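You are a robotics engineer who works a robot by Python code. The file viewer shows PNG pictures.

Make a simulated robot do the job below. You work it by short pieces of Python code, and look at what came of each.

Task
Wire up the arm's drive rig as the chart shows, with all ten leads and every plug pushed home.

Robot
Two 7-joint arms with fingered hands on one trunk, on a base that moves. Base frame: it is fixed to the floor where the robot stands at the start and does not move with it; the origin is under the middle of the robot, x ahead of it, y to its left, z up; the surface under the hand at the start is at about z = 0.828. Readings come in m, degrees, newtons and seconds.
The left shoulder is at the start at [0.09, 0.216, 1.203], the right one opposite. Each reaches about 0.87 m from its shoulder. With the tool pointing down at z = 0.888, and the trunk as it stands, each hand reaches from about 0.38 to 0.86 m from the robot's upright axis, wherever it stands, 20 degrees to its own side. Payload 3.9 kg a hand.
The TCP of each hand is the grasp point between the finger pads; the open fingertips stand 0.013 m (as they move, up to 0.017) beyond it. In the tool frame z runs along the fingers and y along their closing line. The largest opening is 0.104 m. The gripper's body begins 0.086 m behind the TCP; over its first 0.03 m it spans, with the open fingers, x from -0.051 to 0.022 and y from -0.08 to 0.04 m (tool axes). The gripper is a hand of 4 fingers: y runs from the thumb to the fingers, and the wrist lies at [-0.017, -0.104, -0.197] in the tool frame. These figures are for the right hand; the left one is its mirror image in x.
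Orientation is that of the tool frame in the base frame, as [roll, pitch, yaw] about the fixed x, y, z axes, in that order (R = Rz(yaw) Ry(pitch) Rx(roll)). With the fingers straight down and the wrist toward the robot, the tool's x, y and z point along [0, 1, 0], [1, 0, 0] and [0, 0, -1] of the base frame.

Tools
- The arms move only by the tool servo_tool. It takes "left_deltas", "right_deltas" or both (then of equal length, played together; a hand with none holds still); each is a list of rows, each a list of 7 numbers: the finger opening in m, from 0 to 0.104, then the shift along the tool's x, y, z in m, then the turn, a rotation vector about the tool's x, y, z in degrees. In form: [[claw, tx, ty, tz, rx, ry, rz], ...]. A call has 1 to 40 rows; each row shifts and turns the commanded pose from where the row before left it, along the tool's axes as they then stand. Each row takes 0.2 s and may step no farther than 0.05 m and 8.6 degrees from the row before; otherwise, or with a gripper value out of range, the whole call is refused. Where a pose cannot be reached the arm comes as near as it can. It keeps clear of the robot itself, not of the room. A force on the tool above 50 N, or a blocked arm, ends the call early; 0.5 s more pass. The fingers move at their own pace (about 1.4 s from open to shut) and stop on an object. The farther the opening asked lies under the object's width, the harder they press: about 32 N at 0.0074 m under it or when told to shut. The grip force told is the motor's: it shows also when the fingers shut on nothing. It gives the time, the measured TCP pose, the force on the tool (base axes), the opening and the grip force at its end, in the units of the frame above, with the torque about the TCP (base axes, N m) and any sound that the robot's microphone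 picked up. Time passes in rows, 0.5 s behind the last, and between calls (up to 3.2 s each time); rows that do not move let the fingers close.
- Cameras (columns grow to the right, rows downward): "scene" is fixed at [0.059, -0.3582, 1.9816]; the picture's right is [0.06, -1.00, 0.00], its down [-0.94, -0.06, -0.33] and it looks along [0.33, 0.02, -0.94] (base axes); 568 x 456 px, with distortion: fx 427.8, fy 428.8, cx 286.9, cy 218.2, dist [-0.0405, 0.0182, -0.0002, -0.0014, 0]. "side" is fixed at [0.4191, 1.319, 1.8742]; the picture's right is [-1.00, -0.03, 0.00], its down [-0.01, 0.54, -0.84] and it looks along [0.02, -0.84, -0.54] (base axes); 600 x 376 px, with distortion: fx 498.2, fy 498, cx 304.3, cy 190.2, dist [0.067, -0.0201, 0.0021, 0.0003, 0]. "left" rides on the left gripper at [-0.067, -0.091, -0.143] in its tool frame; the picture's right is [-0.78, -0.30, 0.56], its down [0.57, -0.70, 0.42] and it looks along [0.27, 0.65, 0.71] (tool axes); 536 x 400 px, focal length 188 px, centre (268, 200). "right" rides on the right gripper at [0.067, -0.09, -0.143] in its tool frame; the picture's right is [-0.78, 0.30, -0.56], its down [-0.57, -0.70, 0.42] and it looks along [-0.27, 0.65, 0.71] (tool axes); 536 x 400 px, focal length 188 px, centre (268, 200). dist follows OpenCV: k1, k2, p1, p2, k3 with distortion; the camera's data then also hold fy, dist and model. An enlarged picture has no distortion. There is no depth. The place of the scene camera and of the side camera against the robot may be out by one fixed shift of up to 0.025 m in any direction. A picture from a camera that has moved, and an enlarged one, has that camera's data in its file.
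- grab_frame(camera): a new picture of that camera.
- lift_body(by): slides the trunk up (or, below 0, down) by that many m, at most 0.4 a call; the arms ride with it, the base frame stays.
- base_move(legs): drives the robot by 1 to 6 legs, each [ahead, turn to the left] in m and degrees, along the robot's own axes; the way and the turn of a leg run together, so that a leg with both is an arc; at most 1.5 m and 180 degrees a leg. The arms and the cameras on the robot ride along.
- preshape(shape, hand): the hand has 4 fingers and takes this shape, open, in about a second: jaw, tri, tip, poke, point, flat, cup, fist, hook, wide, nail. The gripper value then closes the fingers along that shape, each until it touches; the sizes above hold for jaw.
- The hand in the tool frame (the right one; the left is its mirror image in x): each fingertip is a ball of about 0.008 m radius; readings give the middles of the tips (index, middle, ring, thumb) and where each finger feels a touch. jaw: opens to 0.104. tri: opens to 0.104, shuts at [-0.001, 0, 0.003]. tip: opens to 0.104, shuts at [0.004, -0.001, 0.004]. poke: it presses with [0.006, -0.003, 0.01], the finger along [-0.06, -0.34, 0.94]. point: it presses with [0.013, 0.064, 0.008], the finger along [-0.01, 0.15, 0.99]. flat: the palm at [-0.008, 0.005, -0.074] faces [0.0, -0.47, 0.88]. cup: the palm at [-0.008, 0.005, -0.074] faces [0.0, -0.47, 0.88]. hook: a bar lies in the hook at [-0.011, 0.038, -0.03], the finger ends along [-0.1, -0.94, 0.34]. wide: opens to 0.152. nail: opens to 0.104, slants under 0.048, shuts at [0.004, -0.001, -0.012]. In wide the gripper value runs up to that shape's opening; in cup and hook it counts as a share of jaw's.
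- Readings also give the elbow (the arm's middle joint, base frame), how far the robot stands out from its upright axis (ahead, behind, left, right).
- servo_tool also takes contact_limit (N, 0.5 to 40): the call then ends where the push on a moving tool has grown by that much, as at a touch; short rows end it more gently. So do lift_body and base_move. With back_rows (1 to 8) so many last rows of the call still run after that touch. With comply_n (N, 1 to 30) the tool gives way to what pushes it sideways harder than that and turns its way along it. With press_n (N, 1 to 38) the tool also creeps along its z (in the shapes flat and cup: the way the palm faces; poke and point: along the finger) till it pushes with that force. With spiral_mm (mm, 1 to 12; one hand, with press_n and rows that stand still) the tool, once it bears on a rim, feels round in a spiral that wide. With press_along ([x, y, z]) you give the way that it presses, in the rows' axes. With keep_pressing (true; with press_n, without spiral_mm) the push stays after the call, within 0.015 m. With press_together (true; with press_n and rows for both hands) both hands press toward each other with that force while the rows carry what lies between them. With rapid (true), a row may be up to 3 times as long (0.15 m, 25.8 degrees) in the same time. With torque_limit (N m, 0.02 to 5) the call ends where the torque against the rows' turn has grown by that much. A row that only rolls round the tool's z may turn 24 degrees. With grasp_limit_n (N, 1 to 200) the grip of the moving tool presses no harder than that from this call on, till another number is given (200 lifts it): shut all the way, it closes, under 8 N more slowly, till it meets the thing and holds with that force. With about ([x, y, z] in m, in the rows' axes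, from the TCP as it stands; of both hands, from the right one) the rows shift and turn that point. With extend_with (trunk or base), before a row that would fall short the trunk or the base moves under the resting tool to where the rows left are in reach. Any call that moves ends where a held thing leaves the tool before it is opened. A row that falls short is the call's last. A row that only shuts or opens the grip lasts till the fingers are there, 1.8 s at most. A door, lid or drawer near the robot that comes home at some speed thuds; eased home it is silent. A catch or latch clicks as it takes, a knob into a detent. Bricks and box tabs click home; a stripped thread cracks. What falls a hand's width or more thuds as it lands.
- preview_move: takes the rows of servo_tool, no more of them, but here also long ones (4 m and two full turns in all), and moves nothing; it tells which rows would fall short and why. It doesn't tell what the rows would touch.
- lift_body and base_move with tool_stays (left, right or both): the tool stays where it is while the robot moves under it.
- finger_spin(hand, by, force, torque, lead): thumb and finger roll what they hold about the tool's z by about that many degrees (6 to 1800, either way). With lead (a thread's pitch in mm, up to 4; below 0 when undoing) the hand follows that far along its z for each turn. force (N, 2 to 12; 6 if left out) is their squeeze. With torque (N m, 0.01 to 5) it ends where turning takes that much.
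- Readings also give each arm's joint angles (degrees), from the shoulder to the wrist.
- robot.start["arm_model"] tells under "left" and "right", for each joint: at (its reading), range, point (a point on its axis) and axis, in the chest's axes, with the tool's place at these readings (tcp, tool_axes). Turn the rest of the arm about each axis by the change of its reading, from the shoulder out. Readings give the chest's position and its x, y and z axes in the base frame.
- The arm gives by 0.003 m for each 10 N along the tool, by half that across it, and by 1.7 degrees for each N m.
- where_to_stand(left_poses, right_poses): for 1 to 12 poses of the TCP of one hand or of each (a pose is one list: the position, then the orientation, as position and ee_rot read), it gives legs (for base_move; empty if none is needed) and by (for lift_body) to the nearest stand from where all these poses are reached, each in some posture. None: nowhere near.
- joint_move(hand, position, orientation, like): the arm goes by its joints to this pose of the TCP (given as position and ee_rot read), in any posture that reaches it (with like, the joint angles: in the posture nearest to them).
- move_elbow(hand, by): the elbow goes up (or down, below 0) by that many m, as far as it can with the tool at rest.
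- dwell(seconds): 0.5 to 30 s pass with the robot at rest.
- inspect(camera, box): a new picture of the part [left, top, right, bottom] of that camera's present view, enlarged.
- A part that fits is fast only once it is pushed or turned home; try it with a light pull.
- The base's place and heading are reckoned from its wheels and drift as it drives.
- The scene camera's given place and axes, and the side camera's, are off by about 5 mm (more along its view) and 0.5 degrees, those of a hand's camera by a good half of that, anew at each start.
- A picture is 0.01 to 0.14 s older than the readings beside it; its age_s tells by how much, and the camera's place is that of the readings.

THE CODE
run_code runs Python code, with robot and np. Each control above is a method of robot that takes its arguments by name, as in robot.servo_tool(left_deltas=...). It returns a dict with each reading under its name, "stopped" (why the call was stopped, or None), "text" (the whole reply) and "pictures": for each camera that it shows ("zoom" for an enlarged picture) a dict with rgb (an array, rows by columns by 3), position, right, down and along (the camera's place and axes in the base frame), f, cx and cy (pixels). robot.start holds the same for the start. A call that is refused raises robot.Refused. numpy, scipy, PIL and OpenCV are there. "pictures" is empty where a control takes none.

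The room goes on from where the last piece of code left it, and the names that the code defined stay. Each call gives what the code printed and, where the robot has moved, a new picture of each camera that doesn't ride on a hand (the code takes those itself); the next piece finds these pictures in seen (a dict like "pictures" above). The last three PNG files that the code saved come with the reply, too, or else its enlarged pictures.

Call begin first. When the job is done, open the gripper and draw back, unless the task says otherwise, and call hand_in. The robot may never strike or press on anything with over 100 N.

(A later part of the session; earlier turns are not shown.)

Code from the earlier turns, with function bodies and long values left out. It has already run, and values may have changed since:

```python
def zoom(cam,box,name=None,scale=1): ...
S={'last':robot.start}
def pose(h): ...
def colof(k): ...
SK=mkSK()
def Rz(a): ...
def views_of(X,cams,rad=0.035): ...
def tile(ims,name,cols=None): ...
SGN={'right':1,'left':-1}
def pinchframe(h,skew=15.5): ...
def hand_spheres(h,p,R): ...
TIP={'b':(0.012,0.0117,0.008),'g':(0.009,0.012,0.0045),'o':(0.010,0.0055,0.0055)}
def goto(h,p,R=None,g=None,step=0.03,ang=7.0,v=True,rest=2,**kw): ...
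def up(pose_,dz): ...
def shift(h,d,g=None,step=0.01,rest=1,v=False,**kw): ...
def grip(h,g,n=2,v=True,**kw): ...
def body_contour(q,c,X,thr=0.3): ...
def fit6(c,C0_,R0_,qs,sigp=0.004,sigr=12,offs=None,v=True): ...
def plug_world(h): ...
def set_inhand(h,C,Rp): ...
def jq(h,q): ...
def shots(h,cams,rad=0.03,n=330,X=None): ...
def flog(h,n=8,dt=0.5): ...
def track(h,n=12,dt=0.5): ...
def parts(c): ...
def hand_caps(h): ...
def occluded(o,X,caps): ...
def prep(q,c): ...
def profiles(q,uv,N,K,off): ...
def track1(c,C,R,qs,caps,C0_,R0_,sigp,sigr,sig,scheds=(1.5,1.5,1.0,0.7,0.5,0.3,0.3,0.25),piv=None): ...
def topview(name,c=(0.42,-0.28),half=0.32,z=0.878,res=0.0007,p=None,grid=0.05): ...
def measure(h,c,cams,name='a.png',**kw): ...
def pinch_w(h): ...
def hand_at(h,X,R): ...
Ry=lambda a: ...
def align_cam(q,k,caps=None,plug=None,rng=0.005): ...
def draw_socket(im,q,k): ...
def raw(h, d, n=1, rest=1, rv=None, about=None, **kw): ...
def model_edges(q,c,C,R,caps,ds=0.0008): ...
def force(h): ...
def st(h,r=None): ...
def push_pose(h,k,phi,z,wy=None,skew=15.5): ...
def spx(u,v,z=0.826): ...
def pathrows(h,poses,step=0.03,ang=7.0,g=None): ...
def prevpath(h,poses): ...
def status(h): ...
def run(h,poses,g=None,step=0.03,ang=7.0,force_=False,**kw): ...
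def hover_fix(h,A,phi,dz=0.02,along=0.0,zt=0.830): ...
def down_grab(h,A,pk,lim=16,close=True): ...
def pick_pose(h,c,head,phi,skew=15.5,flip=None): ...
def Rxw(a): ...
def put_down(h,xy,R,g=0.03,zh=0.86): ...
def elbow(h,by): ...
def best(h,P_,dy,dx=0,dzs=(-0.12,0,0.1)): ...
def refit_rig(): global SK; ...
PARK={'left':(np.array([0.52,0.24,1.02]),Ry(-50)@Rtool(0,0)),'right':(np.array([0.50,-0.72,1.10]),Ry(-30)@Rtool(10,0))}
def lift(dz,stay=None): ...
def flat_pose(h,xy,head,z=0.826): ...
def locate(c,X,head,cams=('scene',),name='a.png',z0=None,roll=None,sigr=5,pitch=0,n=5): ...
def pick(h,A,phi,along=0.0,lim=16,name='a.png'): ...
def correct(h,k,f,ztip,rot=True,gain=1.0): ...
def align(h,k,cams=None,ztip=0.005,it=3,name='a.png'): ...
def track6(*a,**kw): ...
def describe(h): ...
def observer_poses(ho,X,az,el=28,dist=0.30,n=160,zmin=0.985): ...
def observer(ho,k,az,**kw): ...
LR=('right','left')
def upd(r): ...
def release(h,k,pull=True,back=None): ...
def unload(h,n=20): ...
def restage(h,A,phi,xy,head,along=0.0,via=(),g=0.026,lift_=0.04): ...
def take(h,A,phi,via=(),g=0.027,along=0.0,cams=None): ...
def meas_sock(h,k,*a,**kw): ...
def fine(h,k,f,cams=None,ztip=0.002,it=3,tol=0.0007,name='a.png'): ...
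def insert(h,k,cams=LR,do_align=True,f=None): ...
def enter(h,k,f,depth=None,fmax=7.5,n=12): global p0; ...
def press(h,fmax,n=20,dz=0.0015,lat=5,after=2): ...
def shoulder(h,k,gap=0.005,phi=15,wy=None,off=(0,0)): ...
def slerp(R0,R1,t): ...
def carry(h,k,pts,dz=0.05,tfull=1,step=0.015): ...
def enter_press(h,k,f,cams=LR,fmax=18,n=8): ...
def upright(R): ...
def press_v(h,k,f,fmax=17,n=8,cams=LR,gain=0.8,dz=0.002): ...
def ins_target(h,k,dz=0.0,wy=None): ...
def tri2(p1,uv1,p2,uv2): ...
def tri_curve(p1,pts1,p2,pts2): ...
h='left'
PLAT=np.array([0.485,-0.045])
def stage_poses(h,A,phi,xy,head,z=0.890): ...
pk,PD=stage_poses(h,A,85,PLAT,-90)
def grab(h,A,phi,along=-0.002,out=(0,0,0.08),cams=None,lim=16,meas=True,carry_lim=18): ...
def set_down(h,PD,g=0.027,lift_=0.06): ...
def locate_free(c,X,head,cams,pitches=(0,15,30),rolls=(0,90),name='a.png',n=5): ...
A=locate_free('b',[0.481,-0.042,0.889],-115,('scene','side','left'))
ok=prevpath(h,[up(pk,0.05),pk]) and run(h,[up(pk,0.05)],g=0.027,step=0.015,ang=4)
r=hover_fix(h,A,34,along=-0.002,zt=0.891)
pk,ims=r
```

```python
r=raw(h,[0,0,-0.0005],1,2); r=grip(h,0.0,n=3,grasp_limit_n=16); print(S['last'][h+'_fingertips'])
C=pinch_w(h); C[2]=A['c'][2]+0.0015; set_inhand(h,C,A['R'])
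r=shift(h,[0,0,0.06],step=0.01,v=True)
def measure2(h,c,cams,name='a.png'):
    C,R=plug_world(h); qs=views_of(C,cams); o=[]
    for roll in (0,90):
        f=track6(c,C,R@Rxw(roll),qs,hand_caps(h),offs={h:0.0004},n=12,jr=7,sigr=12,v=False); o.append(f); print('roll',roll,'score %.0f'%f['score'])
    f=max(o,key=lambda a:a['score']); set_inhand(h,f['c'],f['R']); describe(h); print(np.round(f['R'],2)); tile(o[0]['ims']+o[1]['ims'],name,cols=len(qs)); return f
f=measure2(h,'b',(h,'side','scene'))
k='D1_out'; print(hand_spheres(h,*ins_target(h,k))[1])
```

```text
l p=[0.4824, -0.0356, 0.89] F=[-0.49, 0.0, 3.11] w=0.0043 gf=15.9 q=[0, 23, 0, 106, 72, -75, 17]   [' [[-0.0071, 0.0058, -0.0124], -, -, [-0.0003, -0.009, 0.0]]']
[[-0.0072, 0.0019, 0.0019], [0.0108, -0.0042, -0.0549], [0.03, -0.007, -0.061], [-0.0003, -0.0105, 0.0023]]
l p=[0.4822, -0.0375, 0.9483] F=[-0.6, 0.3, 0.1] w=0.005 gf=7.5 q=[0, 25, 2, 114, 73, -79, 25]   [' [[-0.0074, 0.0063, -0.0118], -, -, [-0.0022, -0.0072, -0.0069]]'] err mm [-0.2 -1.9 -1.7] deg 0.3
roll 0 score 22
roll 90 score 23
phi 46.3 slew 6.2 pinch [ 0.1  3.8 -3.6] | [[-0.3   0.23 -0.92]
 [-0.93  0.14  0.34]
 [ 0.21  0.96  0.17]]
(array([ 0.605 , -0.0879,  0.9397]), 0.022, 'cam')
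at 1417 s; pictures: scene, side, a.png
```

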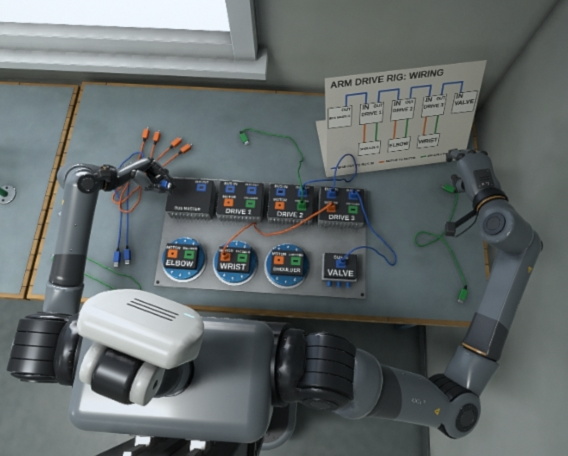

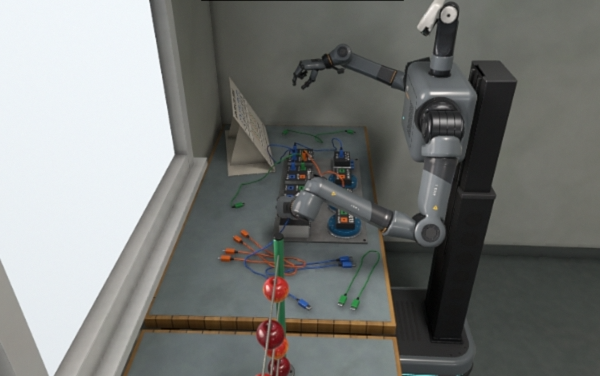

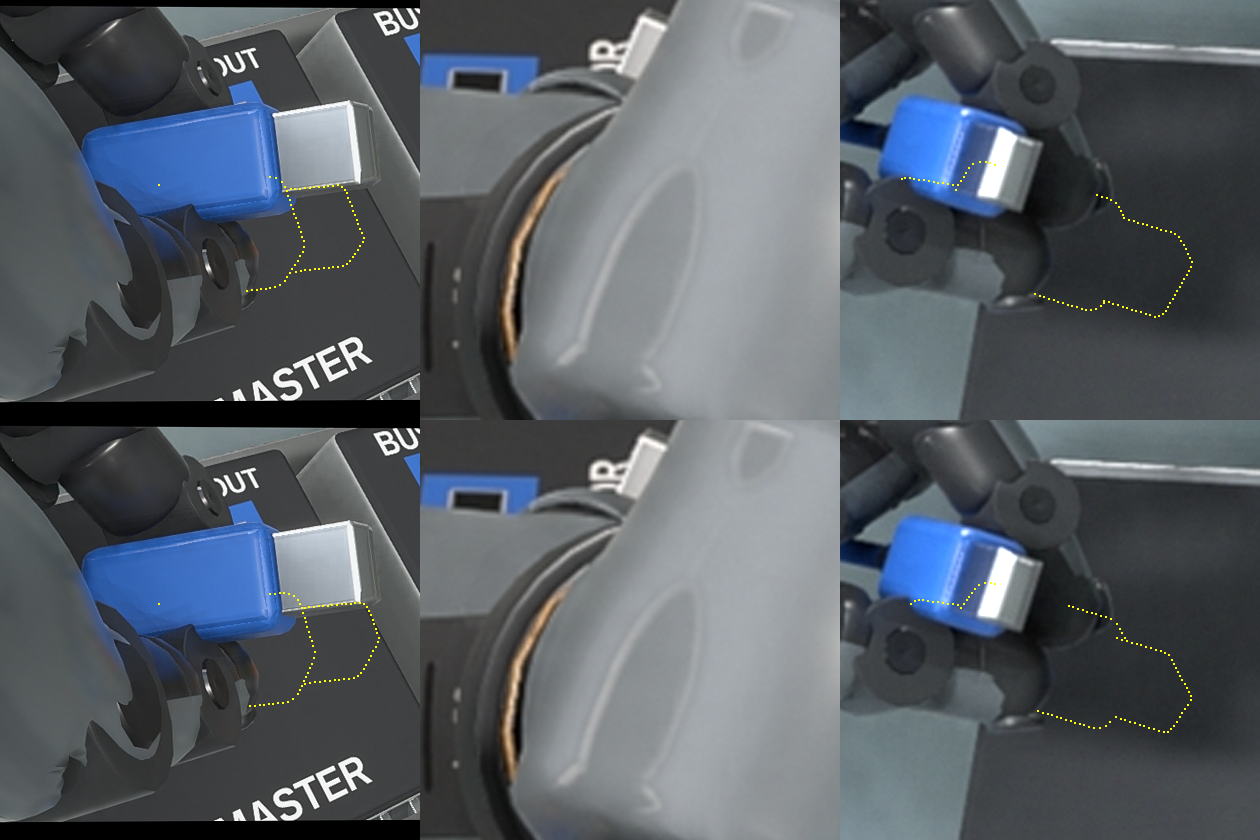

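```python
Rd=pick_pose(h,[0,0,0],-100,55)[1]; pd=np.array([0.472,-0.088,0.890])-Rd@pinchframe(h)[0]
run(h,[(pd+[0,0,0.04],Rd)],step=0.01,ang=4)
r=goto(h,pd+[0,0,-0.008],Rd,step=0.003,contact_limit=2.5,rest=0,v=True)
raw(h,[0,0,0.001],1,1); grip(h,0.016,n=2,v=False); ims=shots(h,['left','scene'],rad=0.04,n=400)
grip(h,0.032,n=2,v=False); ims+=shots(h,['left','scene'],rad=0.04,n=400); tile(ims,'b.png')
```

```text
preview: every row is in reach
l p=[0.4722, -0.082, 0.9305] F=[-0.13, 0.1, -0.19] w=0.005 gf=7.3 q=[-6, 23, -16, 129, 29, -72, 47]   [' [[-0.0068, 0.0072, -0.0118], -, -, [-0.0017, -0.0071, -0.0068]]'] err mm [-0.1  0.6 -0.2] deg 0.4
   margin 14 clear 0.087 palm-drives elbow [0.0632, 0.1334, 0.9859]
l p=[0.472, -0.0822, 0.8916] F=[-0.2, -0.2, -0.3] w=0.0034 gf=9.7 q=[-8, 22, -18, 124, 27, -66, 44] STOP stopped in row 15 (left hand): the force on the tool changed by as much as was asked; the   [' [[-0.0067, 0.0069, -0.0113], -, -, [-0.0004, -0.0079, -0.0052]]'] err mm [-0.3  0.4  8.9] deg 0.3
at 1430 s; pictures: scene, side, b.png
```

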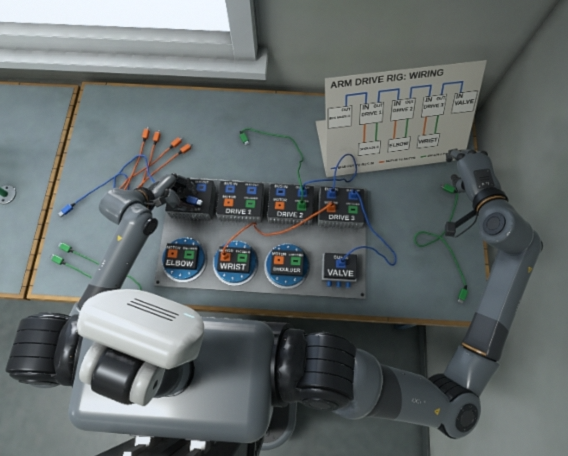

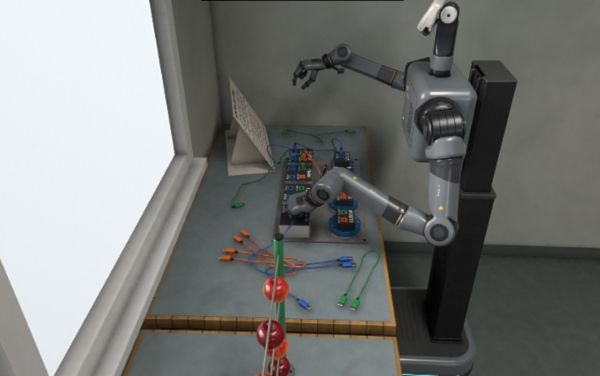

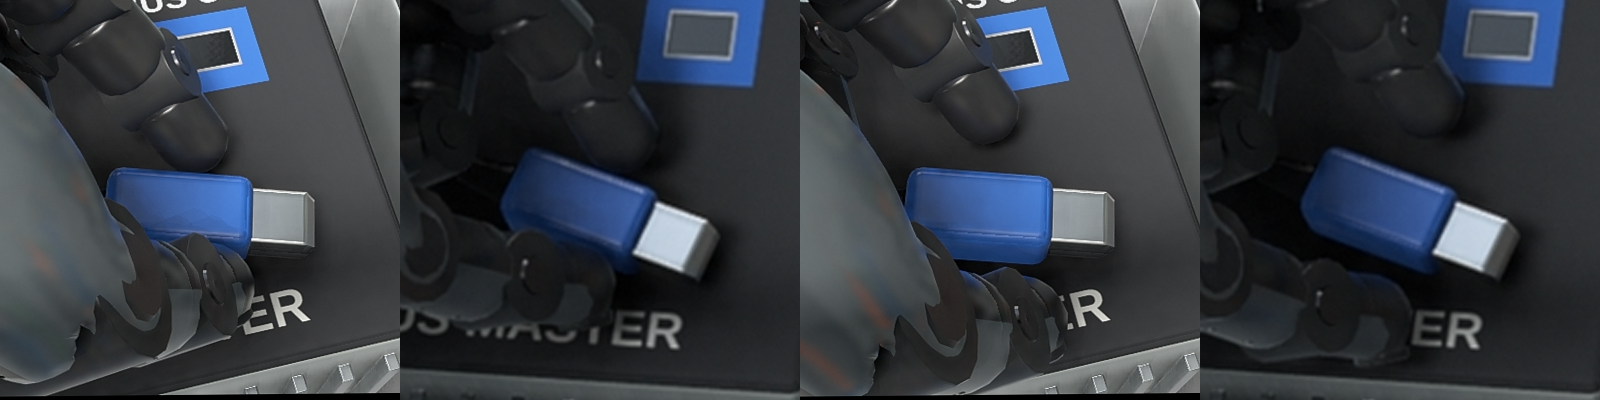

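```python
shift(h,[0,0.015,0.05],step=0.01,contact_limit=2.5)
A=locate_free('b',[0.472,-0.085,0.886],-110,('scene','side','left'),pitches=(0,),name='b.png')
if abs(A['pitch'])<5 and A['roll']==0:
    A['c'][2]=0.885
    pk=pick_pose(h,[*A['c'][:2],0.890],A['head'],47)
    ok=prevpath(h,[up(pk,0.05),pk]) and run(h,[up(pk,0.045)],g=0.027,step=0.015,ang=4)
    ok=ok and grab(h,A,47,out=(0,0,0.06)); print(ok)
    k='M_out'; print(hand_spheres(h,*ins_target(h,k))[1])
```

```text
0/0:194 90/0:180 -> b [ 0.4736 -0.0833  0.8846] head -107.5 pitch 0.8 bank -9.8 roll 0 ['scene', 'side', 'left'] off [ 0.  -0.   0.   0.1 -0.1  0.2]
preview: every row is in reach
preview: every row is in reach
l p=[0.4716, -0.0785, 0.9342] F=[-0.2, -0.16, 0.18] w=0.0254 gf=0.0 q=[-4, 24, -10, 125, 47, -72, 37]    err mm [-3.  -0.6 -0.8] deg 0.3
   margin 18 clear 0.081 palm-drives elbow [0.072, 0.14, 0.992]
hand camera sees plug shifted by [-2.2 -1.9  0. ] score 56
settled err mm [0.5 0.2 0.1]
l p=[0.4754, -0.0783, 0.8904] F=[-0.4, -0.2, 1.6] w=0.0251 gf=0.0 q=[-6, 23, -12, 120, 46, -66, 33] STOP stopped in row 13 (left hand): the force on the tool changed by as much as was asked; the   [' [[-0.0032, 0.0223, 0.0141], -, -, -]'] err mm [ 1.8 -0.9  6.4] deg 0.5
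tips [0.8892 0.8919] xy err [ 1.8 -0.9  0.4]
l p=[0.4753, -0.078, 0.89] F=[-0.04, 0.36, 2.34] w=0.0253 gf=0.1 q=[-6, 23, -12, 120, 46, -66, 33]   [' [[-0.0048, 0.0222, 0.0124], -, -, -]']
l p=[0.4735, -0.0793, 0.8906] F=[0.14, -0.1, 3.34] w=0.0092 gf=16.0 q=[-6, 23, -12, 120, 46, -66, 33]   [' [[-0.0053, 0.0049, 0.0039], -, -, [-0.0002, -0.0109, 0.0053]]']
[[-0.0079, 0.009, 0.0039], [0.0111, -0.0039, -0.0507], [0.0296, -0.0073, -0.0595], [0.0016, -0.0147, 0.0036]]
l p=[0.4753, -0.078, 0.9495] F=[0.8, -0.9, 0.0] w=0.0085 gf=7.2 q=[-3, 25, -9, 127, 47, -73, 39]   [' [[-0.005, 0.0062, 0.0033], -, -, [0.0003, -0.0088, 0.0025]]'] err mm [ 1.2  1.1 -0.8] deg 0.0
phi 49.7 slew -7.6 pinch [-1.2  3.2  2.9] | axis [-0.417 -0.908  0.044] width [ 0.907 -0.412  0.094] tip [ 0.4599 -0.1079  0.9476]
True
(array([ 0.342 , -0.0416,  0.9139]), 0.022, 'cam')
at 1446 s; pictures: scene, side, b.png, a.png
```

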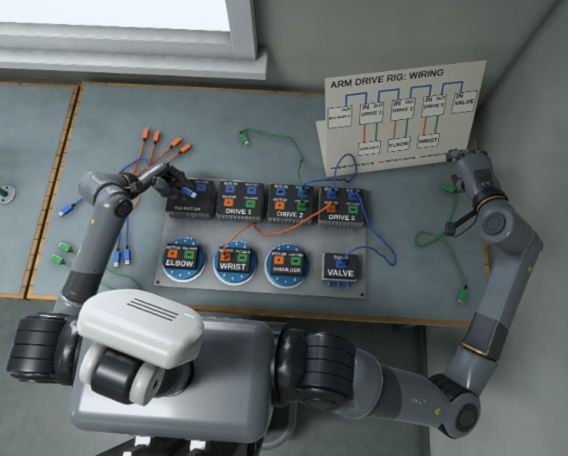

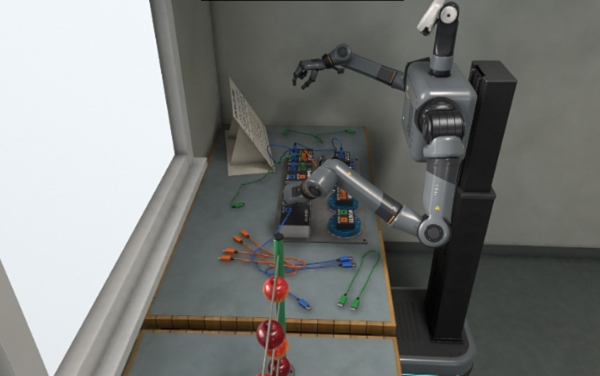

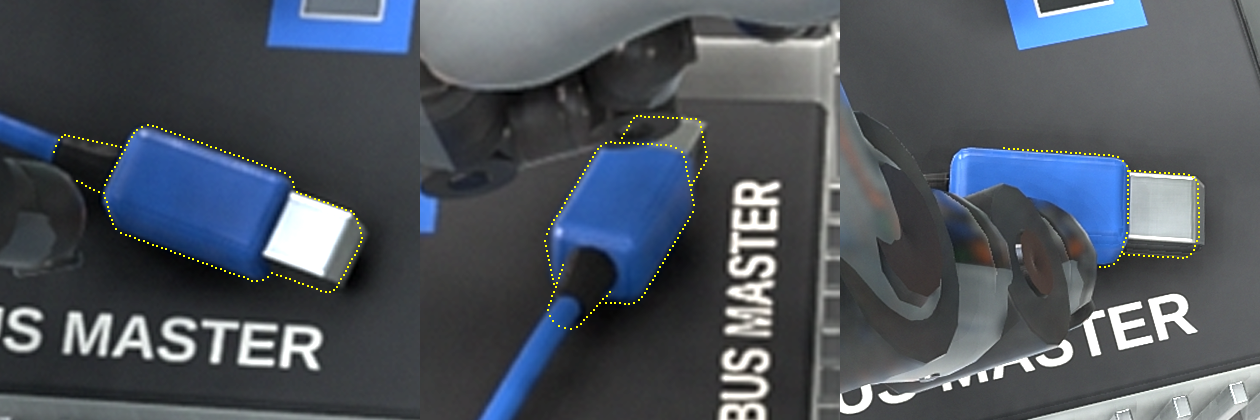

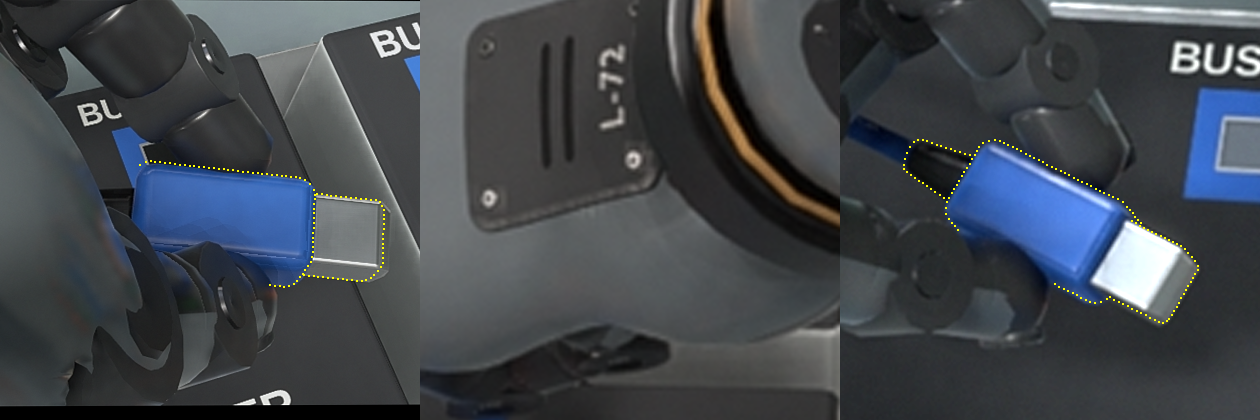

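```python
ok=carry(h,k,[(0.50,-0.08,0.98)],tfull=2)
if ok:
    print(observer('right',k,-75))
    f=measure2(h,'b',LR)
    print(hand_spheres(h,*ins_target(h,k))[1])
```

```text
preview: every row is in reach
preview: every row is in reach
l p=[0.513, -0.1037, 0.9504] F=[-0.11, 0.0, -0.37] w=0.0071 gf=8.1 q=[-5, 42, -35, 127, 7, -23, -22]   [' [[-0.0065, 0.0065, 0.0041], -, -, [0.0, -0.0091, 0.0032]]'] err mm [ 0.6 -0.6  0.9] deg 0.2
   margin 17 clear 0.064 cam-motors elbow [0.0671, 0.2076, 1.0321]
preview: every row is in reach
r p=[0.6476, -0.1863, 1.069] F=[0.12, 0.24, 0.05] w=0.0281 gf=0.0 q=[35, 17, -14, 66, -73, 67, 30]    err mm [ 0.5 -1.9 -2.2] deg 0.1
   margin 41 clear 0.072 cam-chart elbow [0.2663, -0.485, 1.0506]
True
roll 0 score 146
roll 90 score 128
phi 58.0 slew -5.2 pinch [-0.7  1.9  3.3] | [[-0.14  0.05 -0.99]
 [-0.05 -1.   -0.04]
 [-0.99  0.05  0.15]]
(array([ 0.3439, -0.0317,  0.8924]), 0.022, 'cam')
at 1458 s; pictures: scene, side, a.png
```

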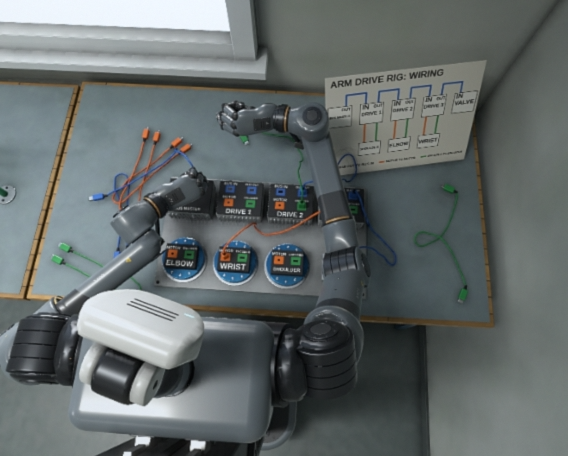

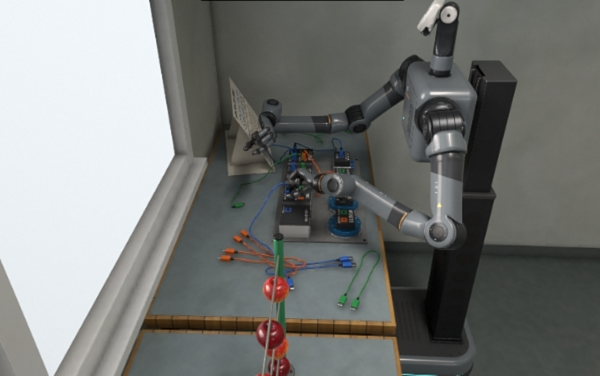

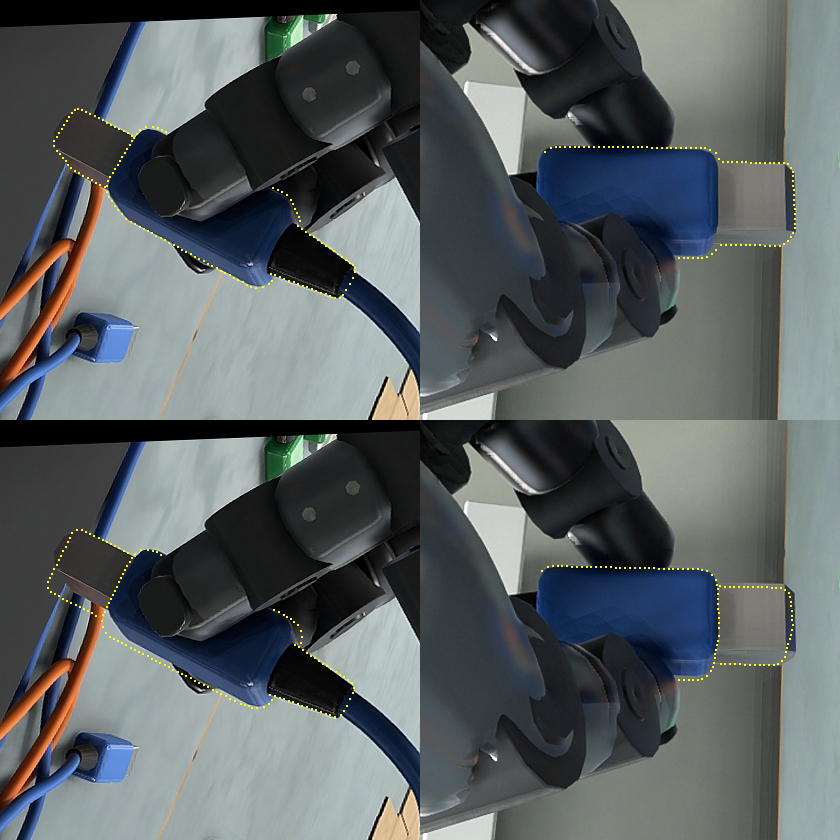

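```python
def pivot(h,k,xy,dphi,cams=LR):
    c=colof(k); grip(h,0.0,n=1,grasp_limit_n=12,v=False)
    P_=ins_target(h,k,TIP[c][0]+0.008); P_=(P_[0]+np.r_[np.array(xy)-SK[k][:2],0],P_[1])
    goto(h,*up(P_,0.01),step=0.008,ang=3,v=False,contact_limit=3); goto(h,*P_,step=0.004,v=False,contact_limit=3)
    r=goto(h,*up(P_,-0.013),step=0.002,contact_limit=1.5,rest=0,v=False)
    if not r['stopped']: print('no touch'); return False
    raw(h,[0,0,-0.001],1,2); print(force(h))
    C,R=plug_world(h); z=pose(h)[1][:,2]; ax=R[:,1]*np.sign(np.cross(z,R[:,0])@R[:,1]); X=pinch_w(h)
    raw(h,[0,0,0],int(np.ceil(abs(dphi)/2.5)),2,rv=ax*dphi,about=X); print(force(h))
    set_inhand(h,C,R); grip(h,0.0,n=1,grasp_limit_n=16,v=False); shift(h,[0,0,0.015],step=0.005)
    return measure(h,c,cams,'a.png',n=10,jr=6,sigr=10)
f=pivot(h,k,(0.495,-0.085),18)
print(hand_spheres(h,*ins_target(h,k))[1])
```

```text
l p=[0.492, -0.0864, 0.9136] F=[-1.3, -0.1, 0.8] w=0.0071 gf=5.4 q=[-14, 42, -34, 121, 0, -8, -29] STOP stopped in row 6 (left hand): the force on the tool changed by as much as was asked; the c  [' [[-0.0053, 0.0058, 0.0037], -, -, [0.0004, -0.0093, 0.0032]]'] err mm [ 1.3 -0.6  7.7] deg 0.1
[-0.32  0.48  1.79]
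[0.44 0.23 2.74]
phi 55.0 slew -2.6 pinch [-0.4  1.5  2.4] | axis [-0.258 -0.049 -0.965] width [ 0.032 -0.999  0.042] tip [ 0.4883 -0.0886  0.8932]
(array([ 0.3472, -0.0265,  0.904 ]), 0.022, 'cam')
at 1468 s; pictures: scene, side, a.png
```

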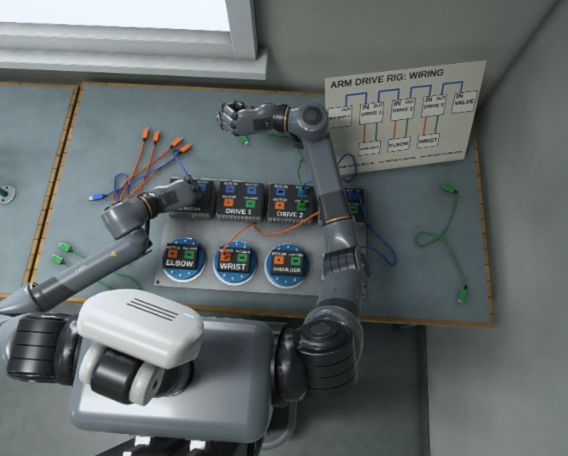

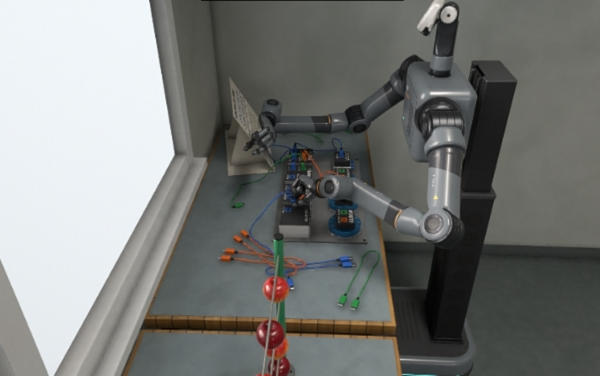

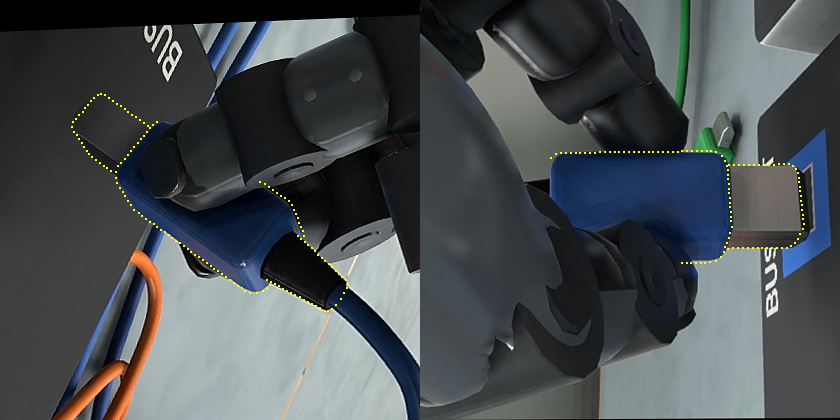

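```python
f=align(h,k,LR,it=3,name=None)
f=fine(h,k,f,LR,it=4,name='a.png'); status(h); print(hand_spheres(h,*pose(h))[1])
```

```text
phi 55.6 slew -3.9 pinch [-0.4  2.8  2.8]  | tip [-1.5  1.7 12.4] tilt [-0.8  1.5] yaw err -0.0 gap 24.4 sc 157 
phi 55.3 slew -3.8 pinch [1.2 2.4 1.5]  | tip [ 1.  -0.3  5.1] tilt [0.2 0.2] yaw err 0.4 gap 17.1 sc 160 
phi 55.4 slew -3.9 pinch [0.4 3.  1.5]  | tip [-0.1  0.8  4.1] tilt [0.1 0.3] yaw err 0.4 gap 16.1 sc 163 
phi 55.5 slew -3.9 pinch [0.9 1.8 1.4]  | tip [-0.2  0.9  2.9] tilt [0.  0.3] yaw err 0.2 gap 14.9 sc 162 
phi 55.5 slew -3.8 pinch [0.6 3.9 2.7]  | tip [ 0.1 -0.2  2.7] tilt [0.  0.1] yaw err 0.4 gap 14.7 sc 157 
   margin 24 clear 0.015 cam-motors elbow [0.0656, 0.2147, 1.0355]
(array([ 0.3482, -0.0266,  0.9169]), 0.022, 'cam')
at 1474 s; pictures: scene, side, a.png
```

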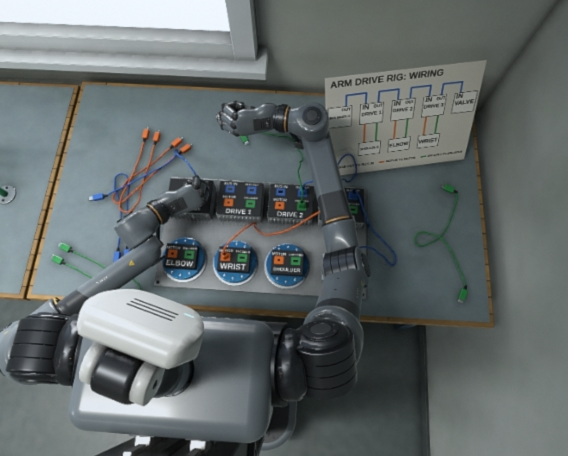

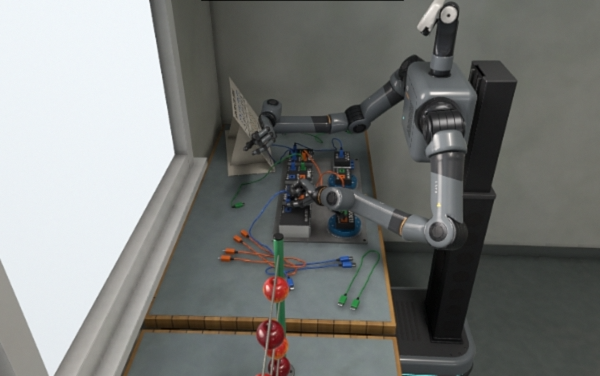

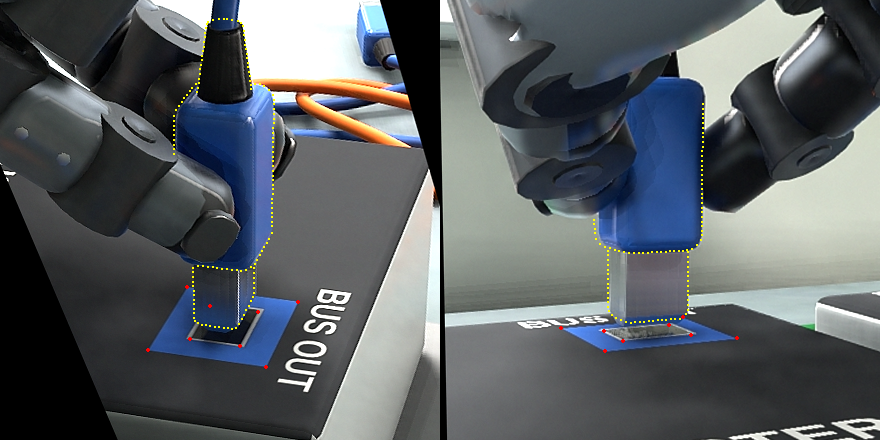

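```python
def pivot_in(h,k,f,dphi):
    R=f['R']; z=pose(h)[1][:,2]; ax=R[:,1]*np.sign(np.cross(z,R[:,0])@R[:,1]); X=f['c']-f['sh']+ (pinch_w(h)-(f['c']-f['sh']))
    raw(h,[0,0,0],int(np.ceil(abs(dphi)/2.5)),2,rv=ax*dphi,about=X); print('pivot F',force(h))
    set_inhand(h,f['c'],f['R']); return meas_sock(h,k,LR,'b.png',jr=6,jp=0.0015,n=10)
z=enter(h,k,f,fmax=4.5,depth=0.009)
C,R=plug_world(h); set_inhand(h,C+[0,0,0.0015],R); f=meas_sock(h,k,LR,'b.png',jr=4,jp=0.0015)
if f['tip'][2]-SK[k][2]<-0.004:
    f=pivot_in(h,k,f,10); print(hand_spheres(h,*pose(h))[1])
```

```text
enter 0.1:0.0(-0,0)t-4 -0.0:1.3(0,-0)t-4 -1.1:2.7(0,0)t-4 -1.4:3.2(-0,1)t-5 -1.6:6.0(0,1)t-5
phi 52.9 slew -11.2 pinch [1.5 1.5 2.3]  | tip [0.8 1.8 0.2] tilt [3.1 7.4] yaw err -8.1 gap 12.0 sc 143
at 1478 s; pictures: scene, side, b.png
```

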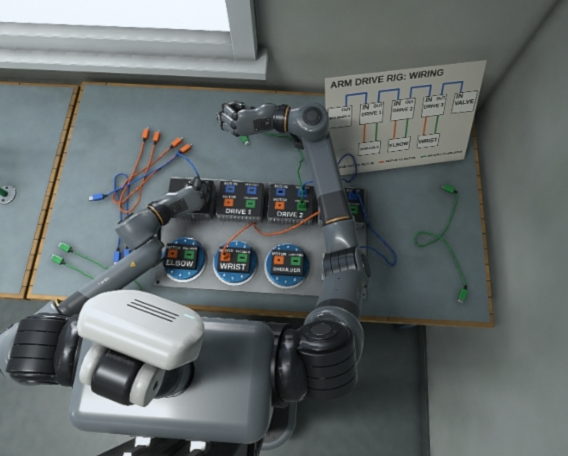

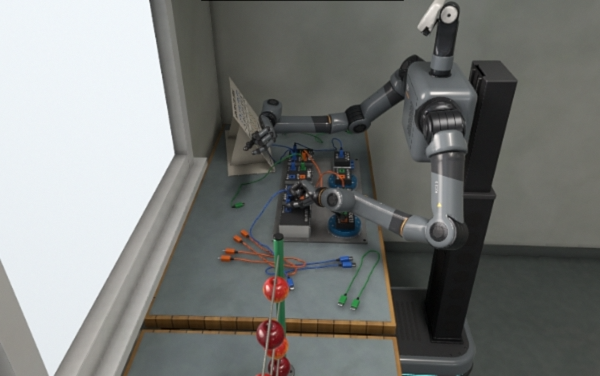

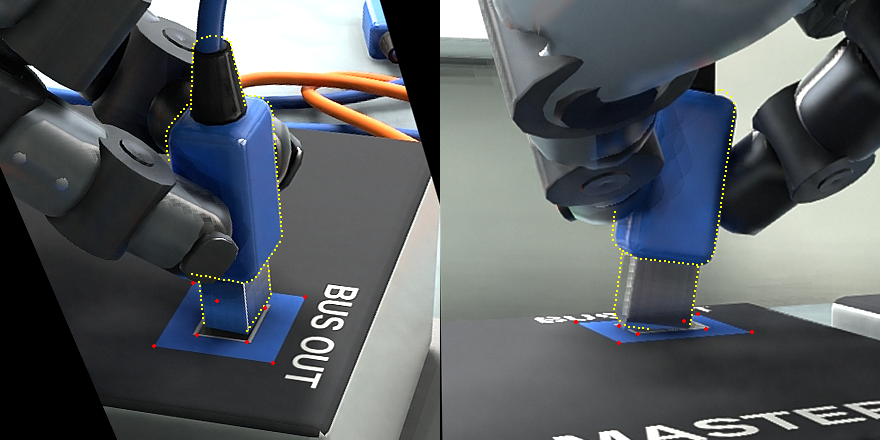

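```python
def fine(h,k,f,cams=None,ztip=0.002,it=3,tol=0.0005,name='a.png',bias=(0,0)):
    b=np.array([*bias,0.])
    for i in range(it):
        g=dict(f); g['tip']=f['tip']-b; g['sh']=f['sh']-b
        correct(h,k,g,ztip,rot=False,gain=0.8); f=meas_sock(h,k,cams,name,jr=2.5,sigr=5); e=f['tip']-SK[k]-b
        if np.linalg.norm(e[:2])<tol: break
    return f
def retry(h,k,bias=None):
    raw(h,[0,0,0.007],3,2); f=meas_sock(h,k,LR,None,jr=6,n=10)
    for i in range(2):
        if np.linalg.norm(f['R'][:2,0])<0.035 and (colof(k)=='o' or abs(f['yaw'])<2.5): break
        correct(h,k,f,0.004,gain=0.85); f=meas_sock(h,k,LR,None,jr=3)
    return fine(h,k,f,LR,it=5,bias=bias if bias is not None else (0,0.0003*SGN[h]))
f=retry(h,k)
z=enter(h,k,f,fmax=4.5,depth=0.009)
C,R=plug_world(h); set_inhand(h,C+[0,0,0.0015],R); f=meas_sock(h,k,LR,'b.png',jr=4,jp=0.0015)
if f['tip'][2]-SK[k][2]<-0.004:
    f=pivot_in(h,k,f,10); print(hand_spheres(h,*pose(h))[1])
```

```text
phi 56.0 slew 4.8 pinch [-1.5  3.4  2.7]  | tip [-1.3 -4.   0.8] tilt [-0.6 -8.3] yaw err 0.8 gap 12.5 sc 162 
phi 56.7 slew -0.3 pinch [-0.1  2.   1.5]  | tip [1.  1.2 4.7] tilt [-0.5  4.6] yaw err -1.6 gap 16.6 sc 164 
phi 56.9 slew -0.4 pinch [-0.1  2.   2.2]  | tip [-0.8  0.3  4.5] tilt [-0.1  0.5] yaw err -0.6 gap 16.5 sc 166 
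phi 56.5 slew -4.6 pinch [1.1 1.7 3.4]  | tip [0.3 0.5 1.9] tilt [0.5 4.7] yaw err -0.7 gap 13.9 sc 155 
phi 56.6 slew -4.8 pinch [0.6 3.  2.1]  | tip [-0.6  0.5  2.6] tilt [0.3 4.9] yaw err -0.7 gap 14.5 sc 154 
phi 56.7 slew -4.8 pinch [0.2 2.  2.4]  | tip [ 0.5 -1.   2.2] tilt [0.3 4.9] yaw err -0.4 gap 14.1 sc 155 
phi 56.9 slew -5.0 pinch [0.3 4.  2.6]  | tip [-0.5  0.1  2.2] tilt [0.1 5.1] yaw err -0.4 gap 14.1 sc 151 
phi 56.9 slew -4.9 pinch [1.4 3.2 2.8]  | tip [0.6 0.4 1.8] tilt [0.1 5. ] yaw err -0.4 gap 13.7 sc 150 
enter 0.7:-0.4(-1,-0)t-2 -0.9:0.6(0,-0)t-2 -1.7:2.2(0,0)t-3 -1.7:3.1(0,2)t-3 -2.0:3.7(0,1)t-3 -4.6:4.7(0,2)t-3
phi 55.7 slew -8.0 pinch [1.5 2.  2.3]  | tip [-0.   0.5 -3.3] tilt [1.4 7.9] yaw err 0.7 gap 8.4 sc 119
at 1492 s; pictures: scene, side, a.png, b.png
```

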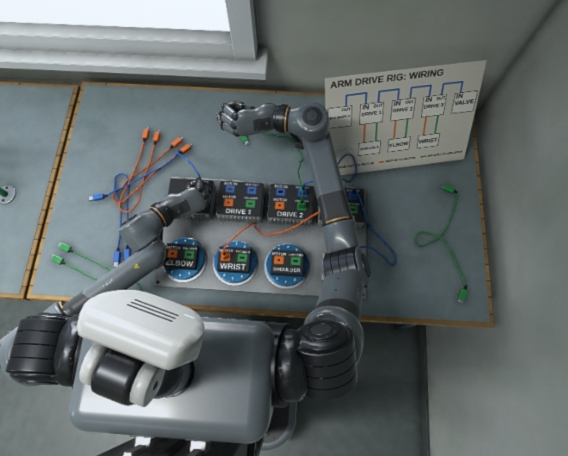

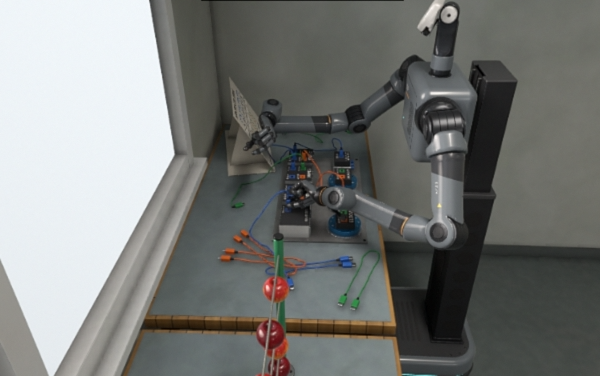

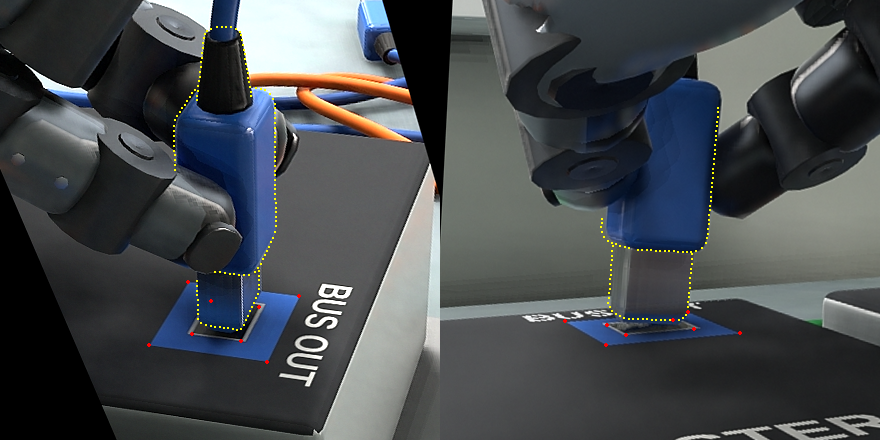

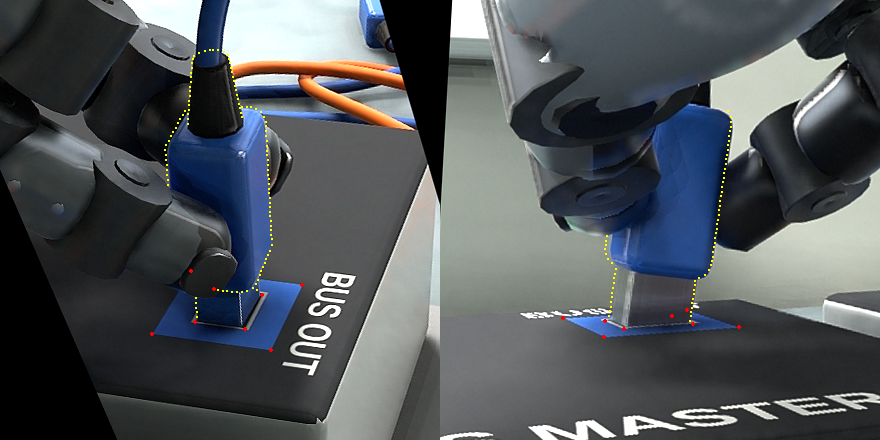

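```python
def straighten(h,k,f,gain=0.8,dz=-0.001):
    a=f['R'][:,0]; rv=np.cross(a,[0,0,-1.]); rv=np.degrees(rv)*gain
    raw(h,[0,0,dz],max(2,int(np.linalg.norm(rv)/2)),2,rv=rv,about=f['tip']-f['sh']); print('straighten F',force(h)); return meas_sock(h,k,LR,'b.png',jr=4,jp=0.0015)
f=straighten(h,k,f)
if f['tip'][2]-SK[k][2]<-0.003:
    f,sn=press_v(h,k,f,n=1,fmax=7)
    f=pivot_in(h,k,f,10); print(hand_spheres(h,*pose(h))[1])
```

```text
straighten F [-0.36 -1.86  3.54]
phi 56.8 slew -6.7 pinch [2.6 0.6 2.6]  | tip [-0.  -0.3 -5.3] tilt [-0.8  0.3] yaw err 0.5 gap 6.7 sc 108 
  d [-0.3  0.1 -2. ] F [-0.4 -1.5  5.4] phi 57.4 slew -6.9 pinch [1.6 1.4 2.7]  | tip [-0.3  0.2 -5.8] tilt [-1.3  0.4] yaw err -1.4 gap 6.2 sc 103 
pivot F [ 0.85 -1.59  5.19]
phi 48.1 slew -6.8 pinch [1.8 0.7 3.7]  | tip [ 0.   0.2 -6.1] tilt [-2.   0.5] yaw err 0.3 gap 5.8 sc 115 
(array([ 0.3496, -0.0264,  0.9305]), 0.022, 'cam')
at 1496 s; pictures: scene, side, b.png
```

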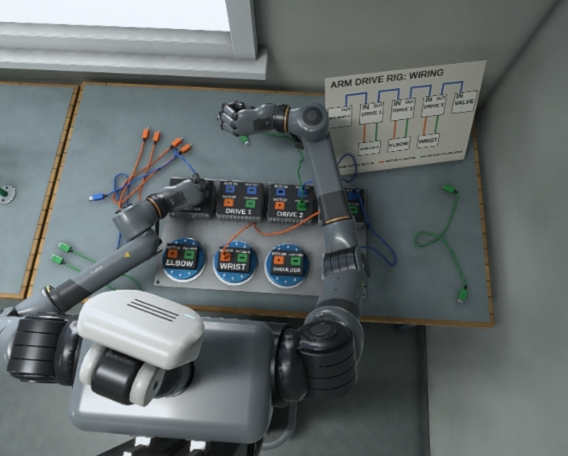

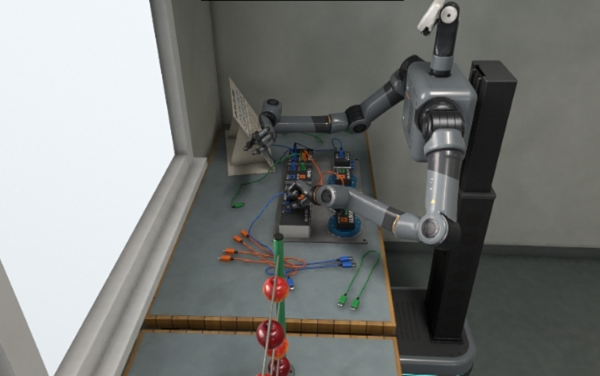

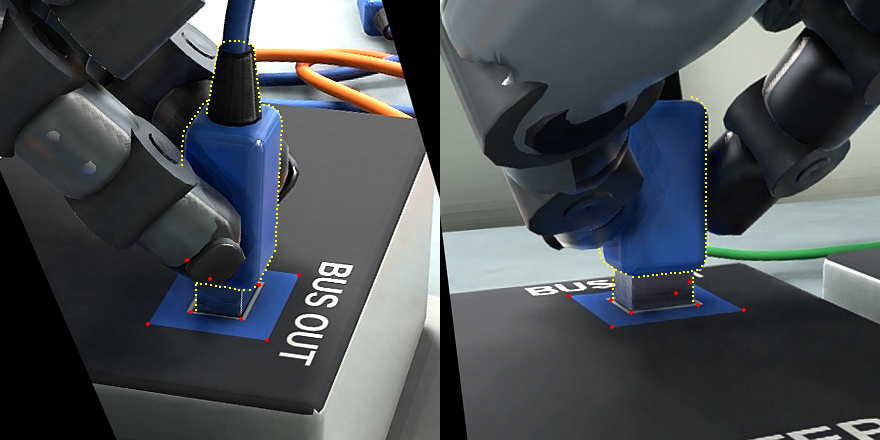

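```python
f,sn=press_v(h,k,f,fmax=18,n=8); print(sn)
```

```text
d [-0.8  0.2 -2. ] F [ 1.9 -1.   7.7] phi 46.8 slew -6.7 pinch [3.2 2.4 3.8]  | tip [ 0.   0.3 -6.6] tilt [-0.5  0.5] yaw err 0.4 gap 5.4 sc 111 
  d [-0.2  0.2 -2. ] F [ 1.3 -1.2  8.7] phi 46.9 slew -8.2 pinch [2.7 1.  3.8]  | tip [-0.1  0.3 -7.3] tilt [-0.6  1.9] yaw err -0.7 gap 4.7 sc 109 
  d [-0.2  0.7 -2. ] F [ 0.7 -2.4  8.8] phi 46.8 slew -8.4 pinch [3.  0.9 4.1]  | tip [-0.1  0.3 -7.4] tilt [-0.4  2. ] yaw err -1.2 gap 4.6 sc 108 
  d [-0.2  0.7 -2. ] F [ 0.7 -2.8 11.2] phi 46.4 slew -8.5 pinch [3.6 1.1 4.1]  | tip [-0.1  0.3 -7.4] tilt [0. 2.] yaw err -1.0 gap 4.5 sc 106 
  d [ 0.   0.7 -2. ] F [ 0.8 -3.4 13. ] phi 46.5 slew -8.7 pinch [4.2 0.8 5. ]  | tip [-0.1  0.4 -7.5] tilt [0.1 2.1] yaw err -0.9 gap 4.5 sc 106 
  d [ 0.   0.7 -2. ] F [-0.5 -3.6 14.9] phi 47.2 slew -8.9 pinch [ 5.  -0.3  3.9]  | tip [-0.3  0.5 -7.7] tilt [-0.6  2.3] yaw err -1.0 gap 4.2 sc 106 
   SOUND 1502.3 ['heard: snap']
  d [-0.2  0.7 -2. ] F [-1.9 -4.1 12.9] phi 47.1 slew -8.3 pinch [ 5.5 -0.3  4.7]  | tip [ -0.    1.1 -12. ] tilt [-0.7  1.8] yaw err 0.8 gap -0.0 sc 80 
True
at 1503 s; pictures: scene, side, b.png
```

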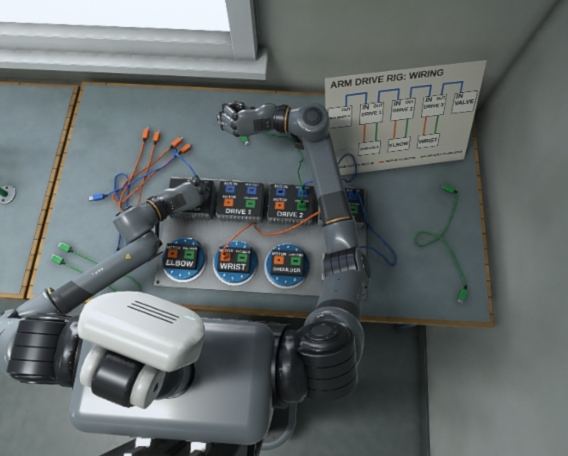

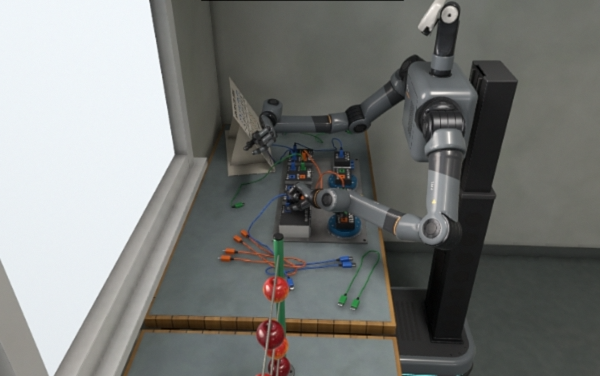

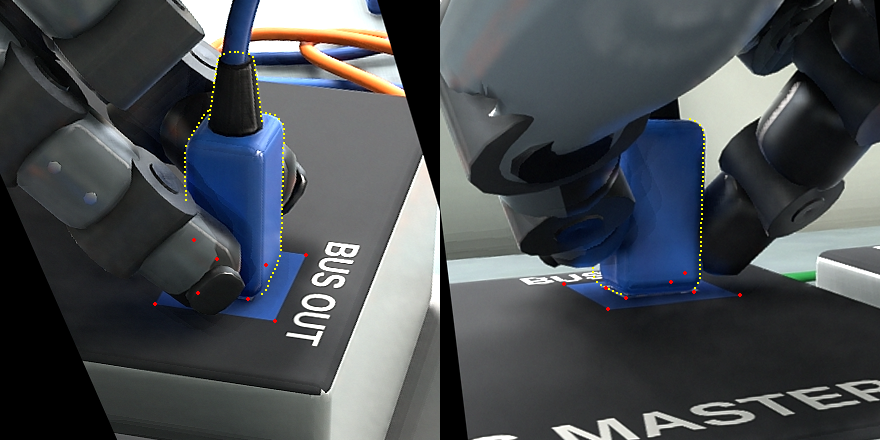

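```python
raw(h,[0,-0.002,0],1,1)
release(h,k,back=np.array([-0.02,0.0,0.08]))
tile(shots(h,['right','left'],rad=0.05,n=400,X=SK[k]+[0,0,0.02]),'c.png')
run('right',[(np.array([0.56,-0.40,1.15]),slerp(pose('right')[1],PARK['right'][1],0.5)),(np.array([0.50,-0.60,1.12]),PARK['right'][1])])
lift(0.05,'both')
run('left',[(np.array([0.42,0.12,1.12]),slerp(pose('left')[1],PARK['left'][1],0.5)),(np.array([0.45,0.30,1.2]),PARK['left'][1])])
topview('b.png',c=(0.52,0.0),half=0.3,res=0.0007,z=0.825)
p=zoom('scene',(70,120,230,250),'a.png',1.6)
```

```text
pull 0.3:-0.5 1.2:-2.6
done: ['D2_out', 'D3_in', 'D3_out', 'V_in', 'D2_enc', 'D3_mot', 'WR_mot', 'M_out']
preview: every row is in reach
r p=[0.4996, -0.5996, 1.1202] F=[-0.53, -0.26, 0.39] w=0.0281 gf=0.0 q=[-18, 53, 34, 117, -106, 48, 164]    err mm [-0.4  0.4  0.2] deg 0.6
   margin 7 clear 0.224 upper-rwall elbow [0.0045, -0.6589, 1.1042]
chest z 1.3061 L [0.4698, -0.0944, 1.0211] R [0.5011, -0.6001, 1.1199] None
preview: every row is in reach
l p=[0.45, 0.2994, 1.2007] F=[0.69, 0.33, -0.19] w=0.0313 gf=0.0 q=[-54, 54, 36, 129, 21, 0, 46]    err mm [ 0.  -0.6  0.7] deg 0.2
   margin 12 clear 0.138 palm-pole elbow [-0.1109, 0.2478, 1.2308]
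at 1530 s; pictures: scene, side, c.png, b.png, a.png
```

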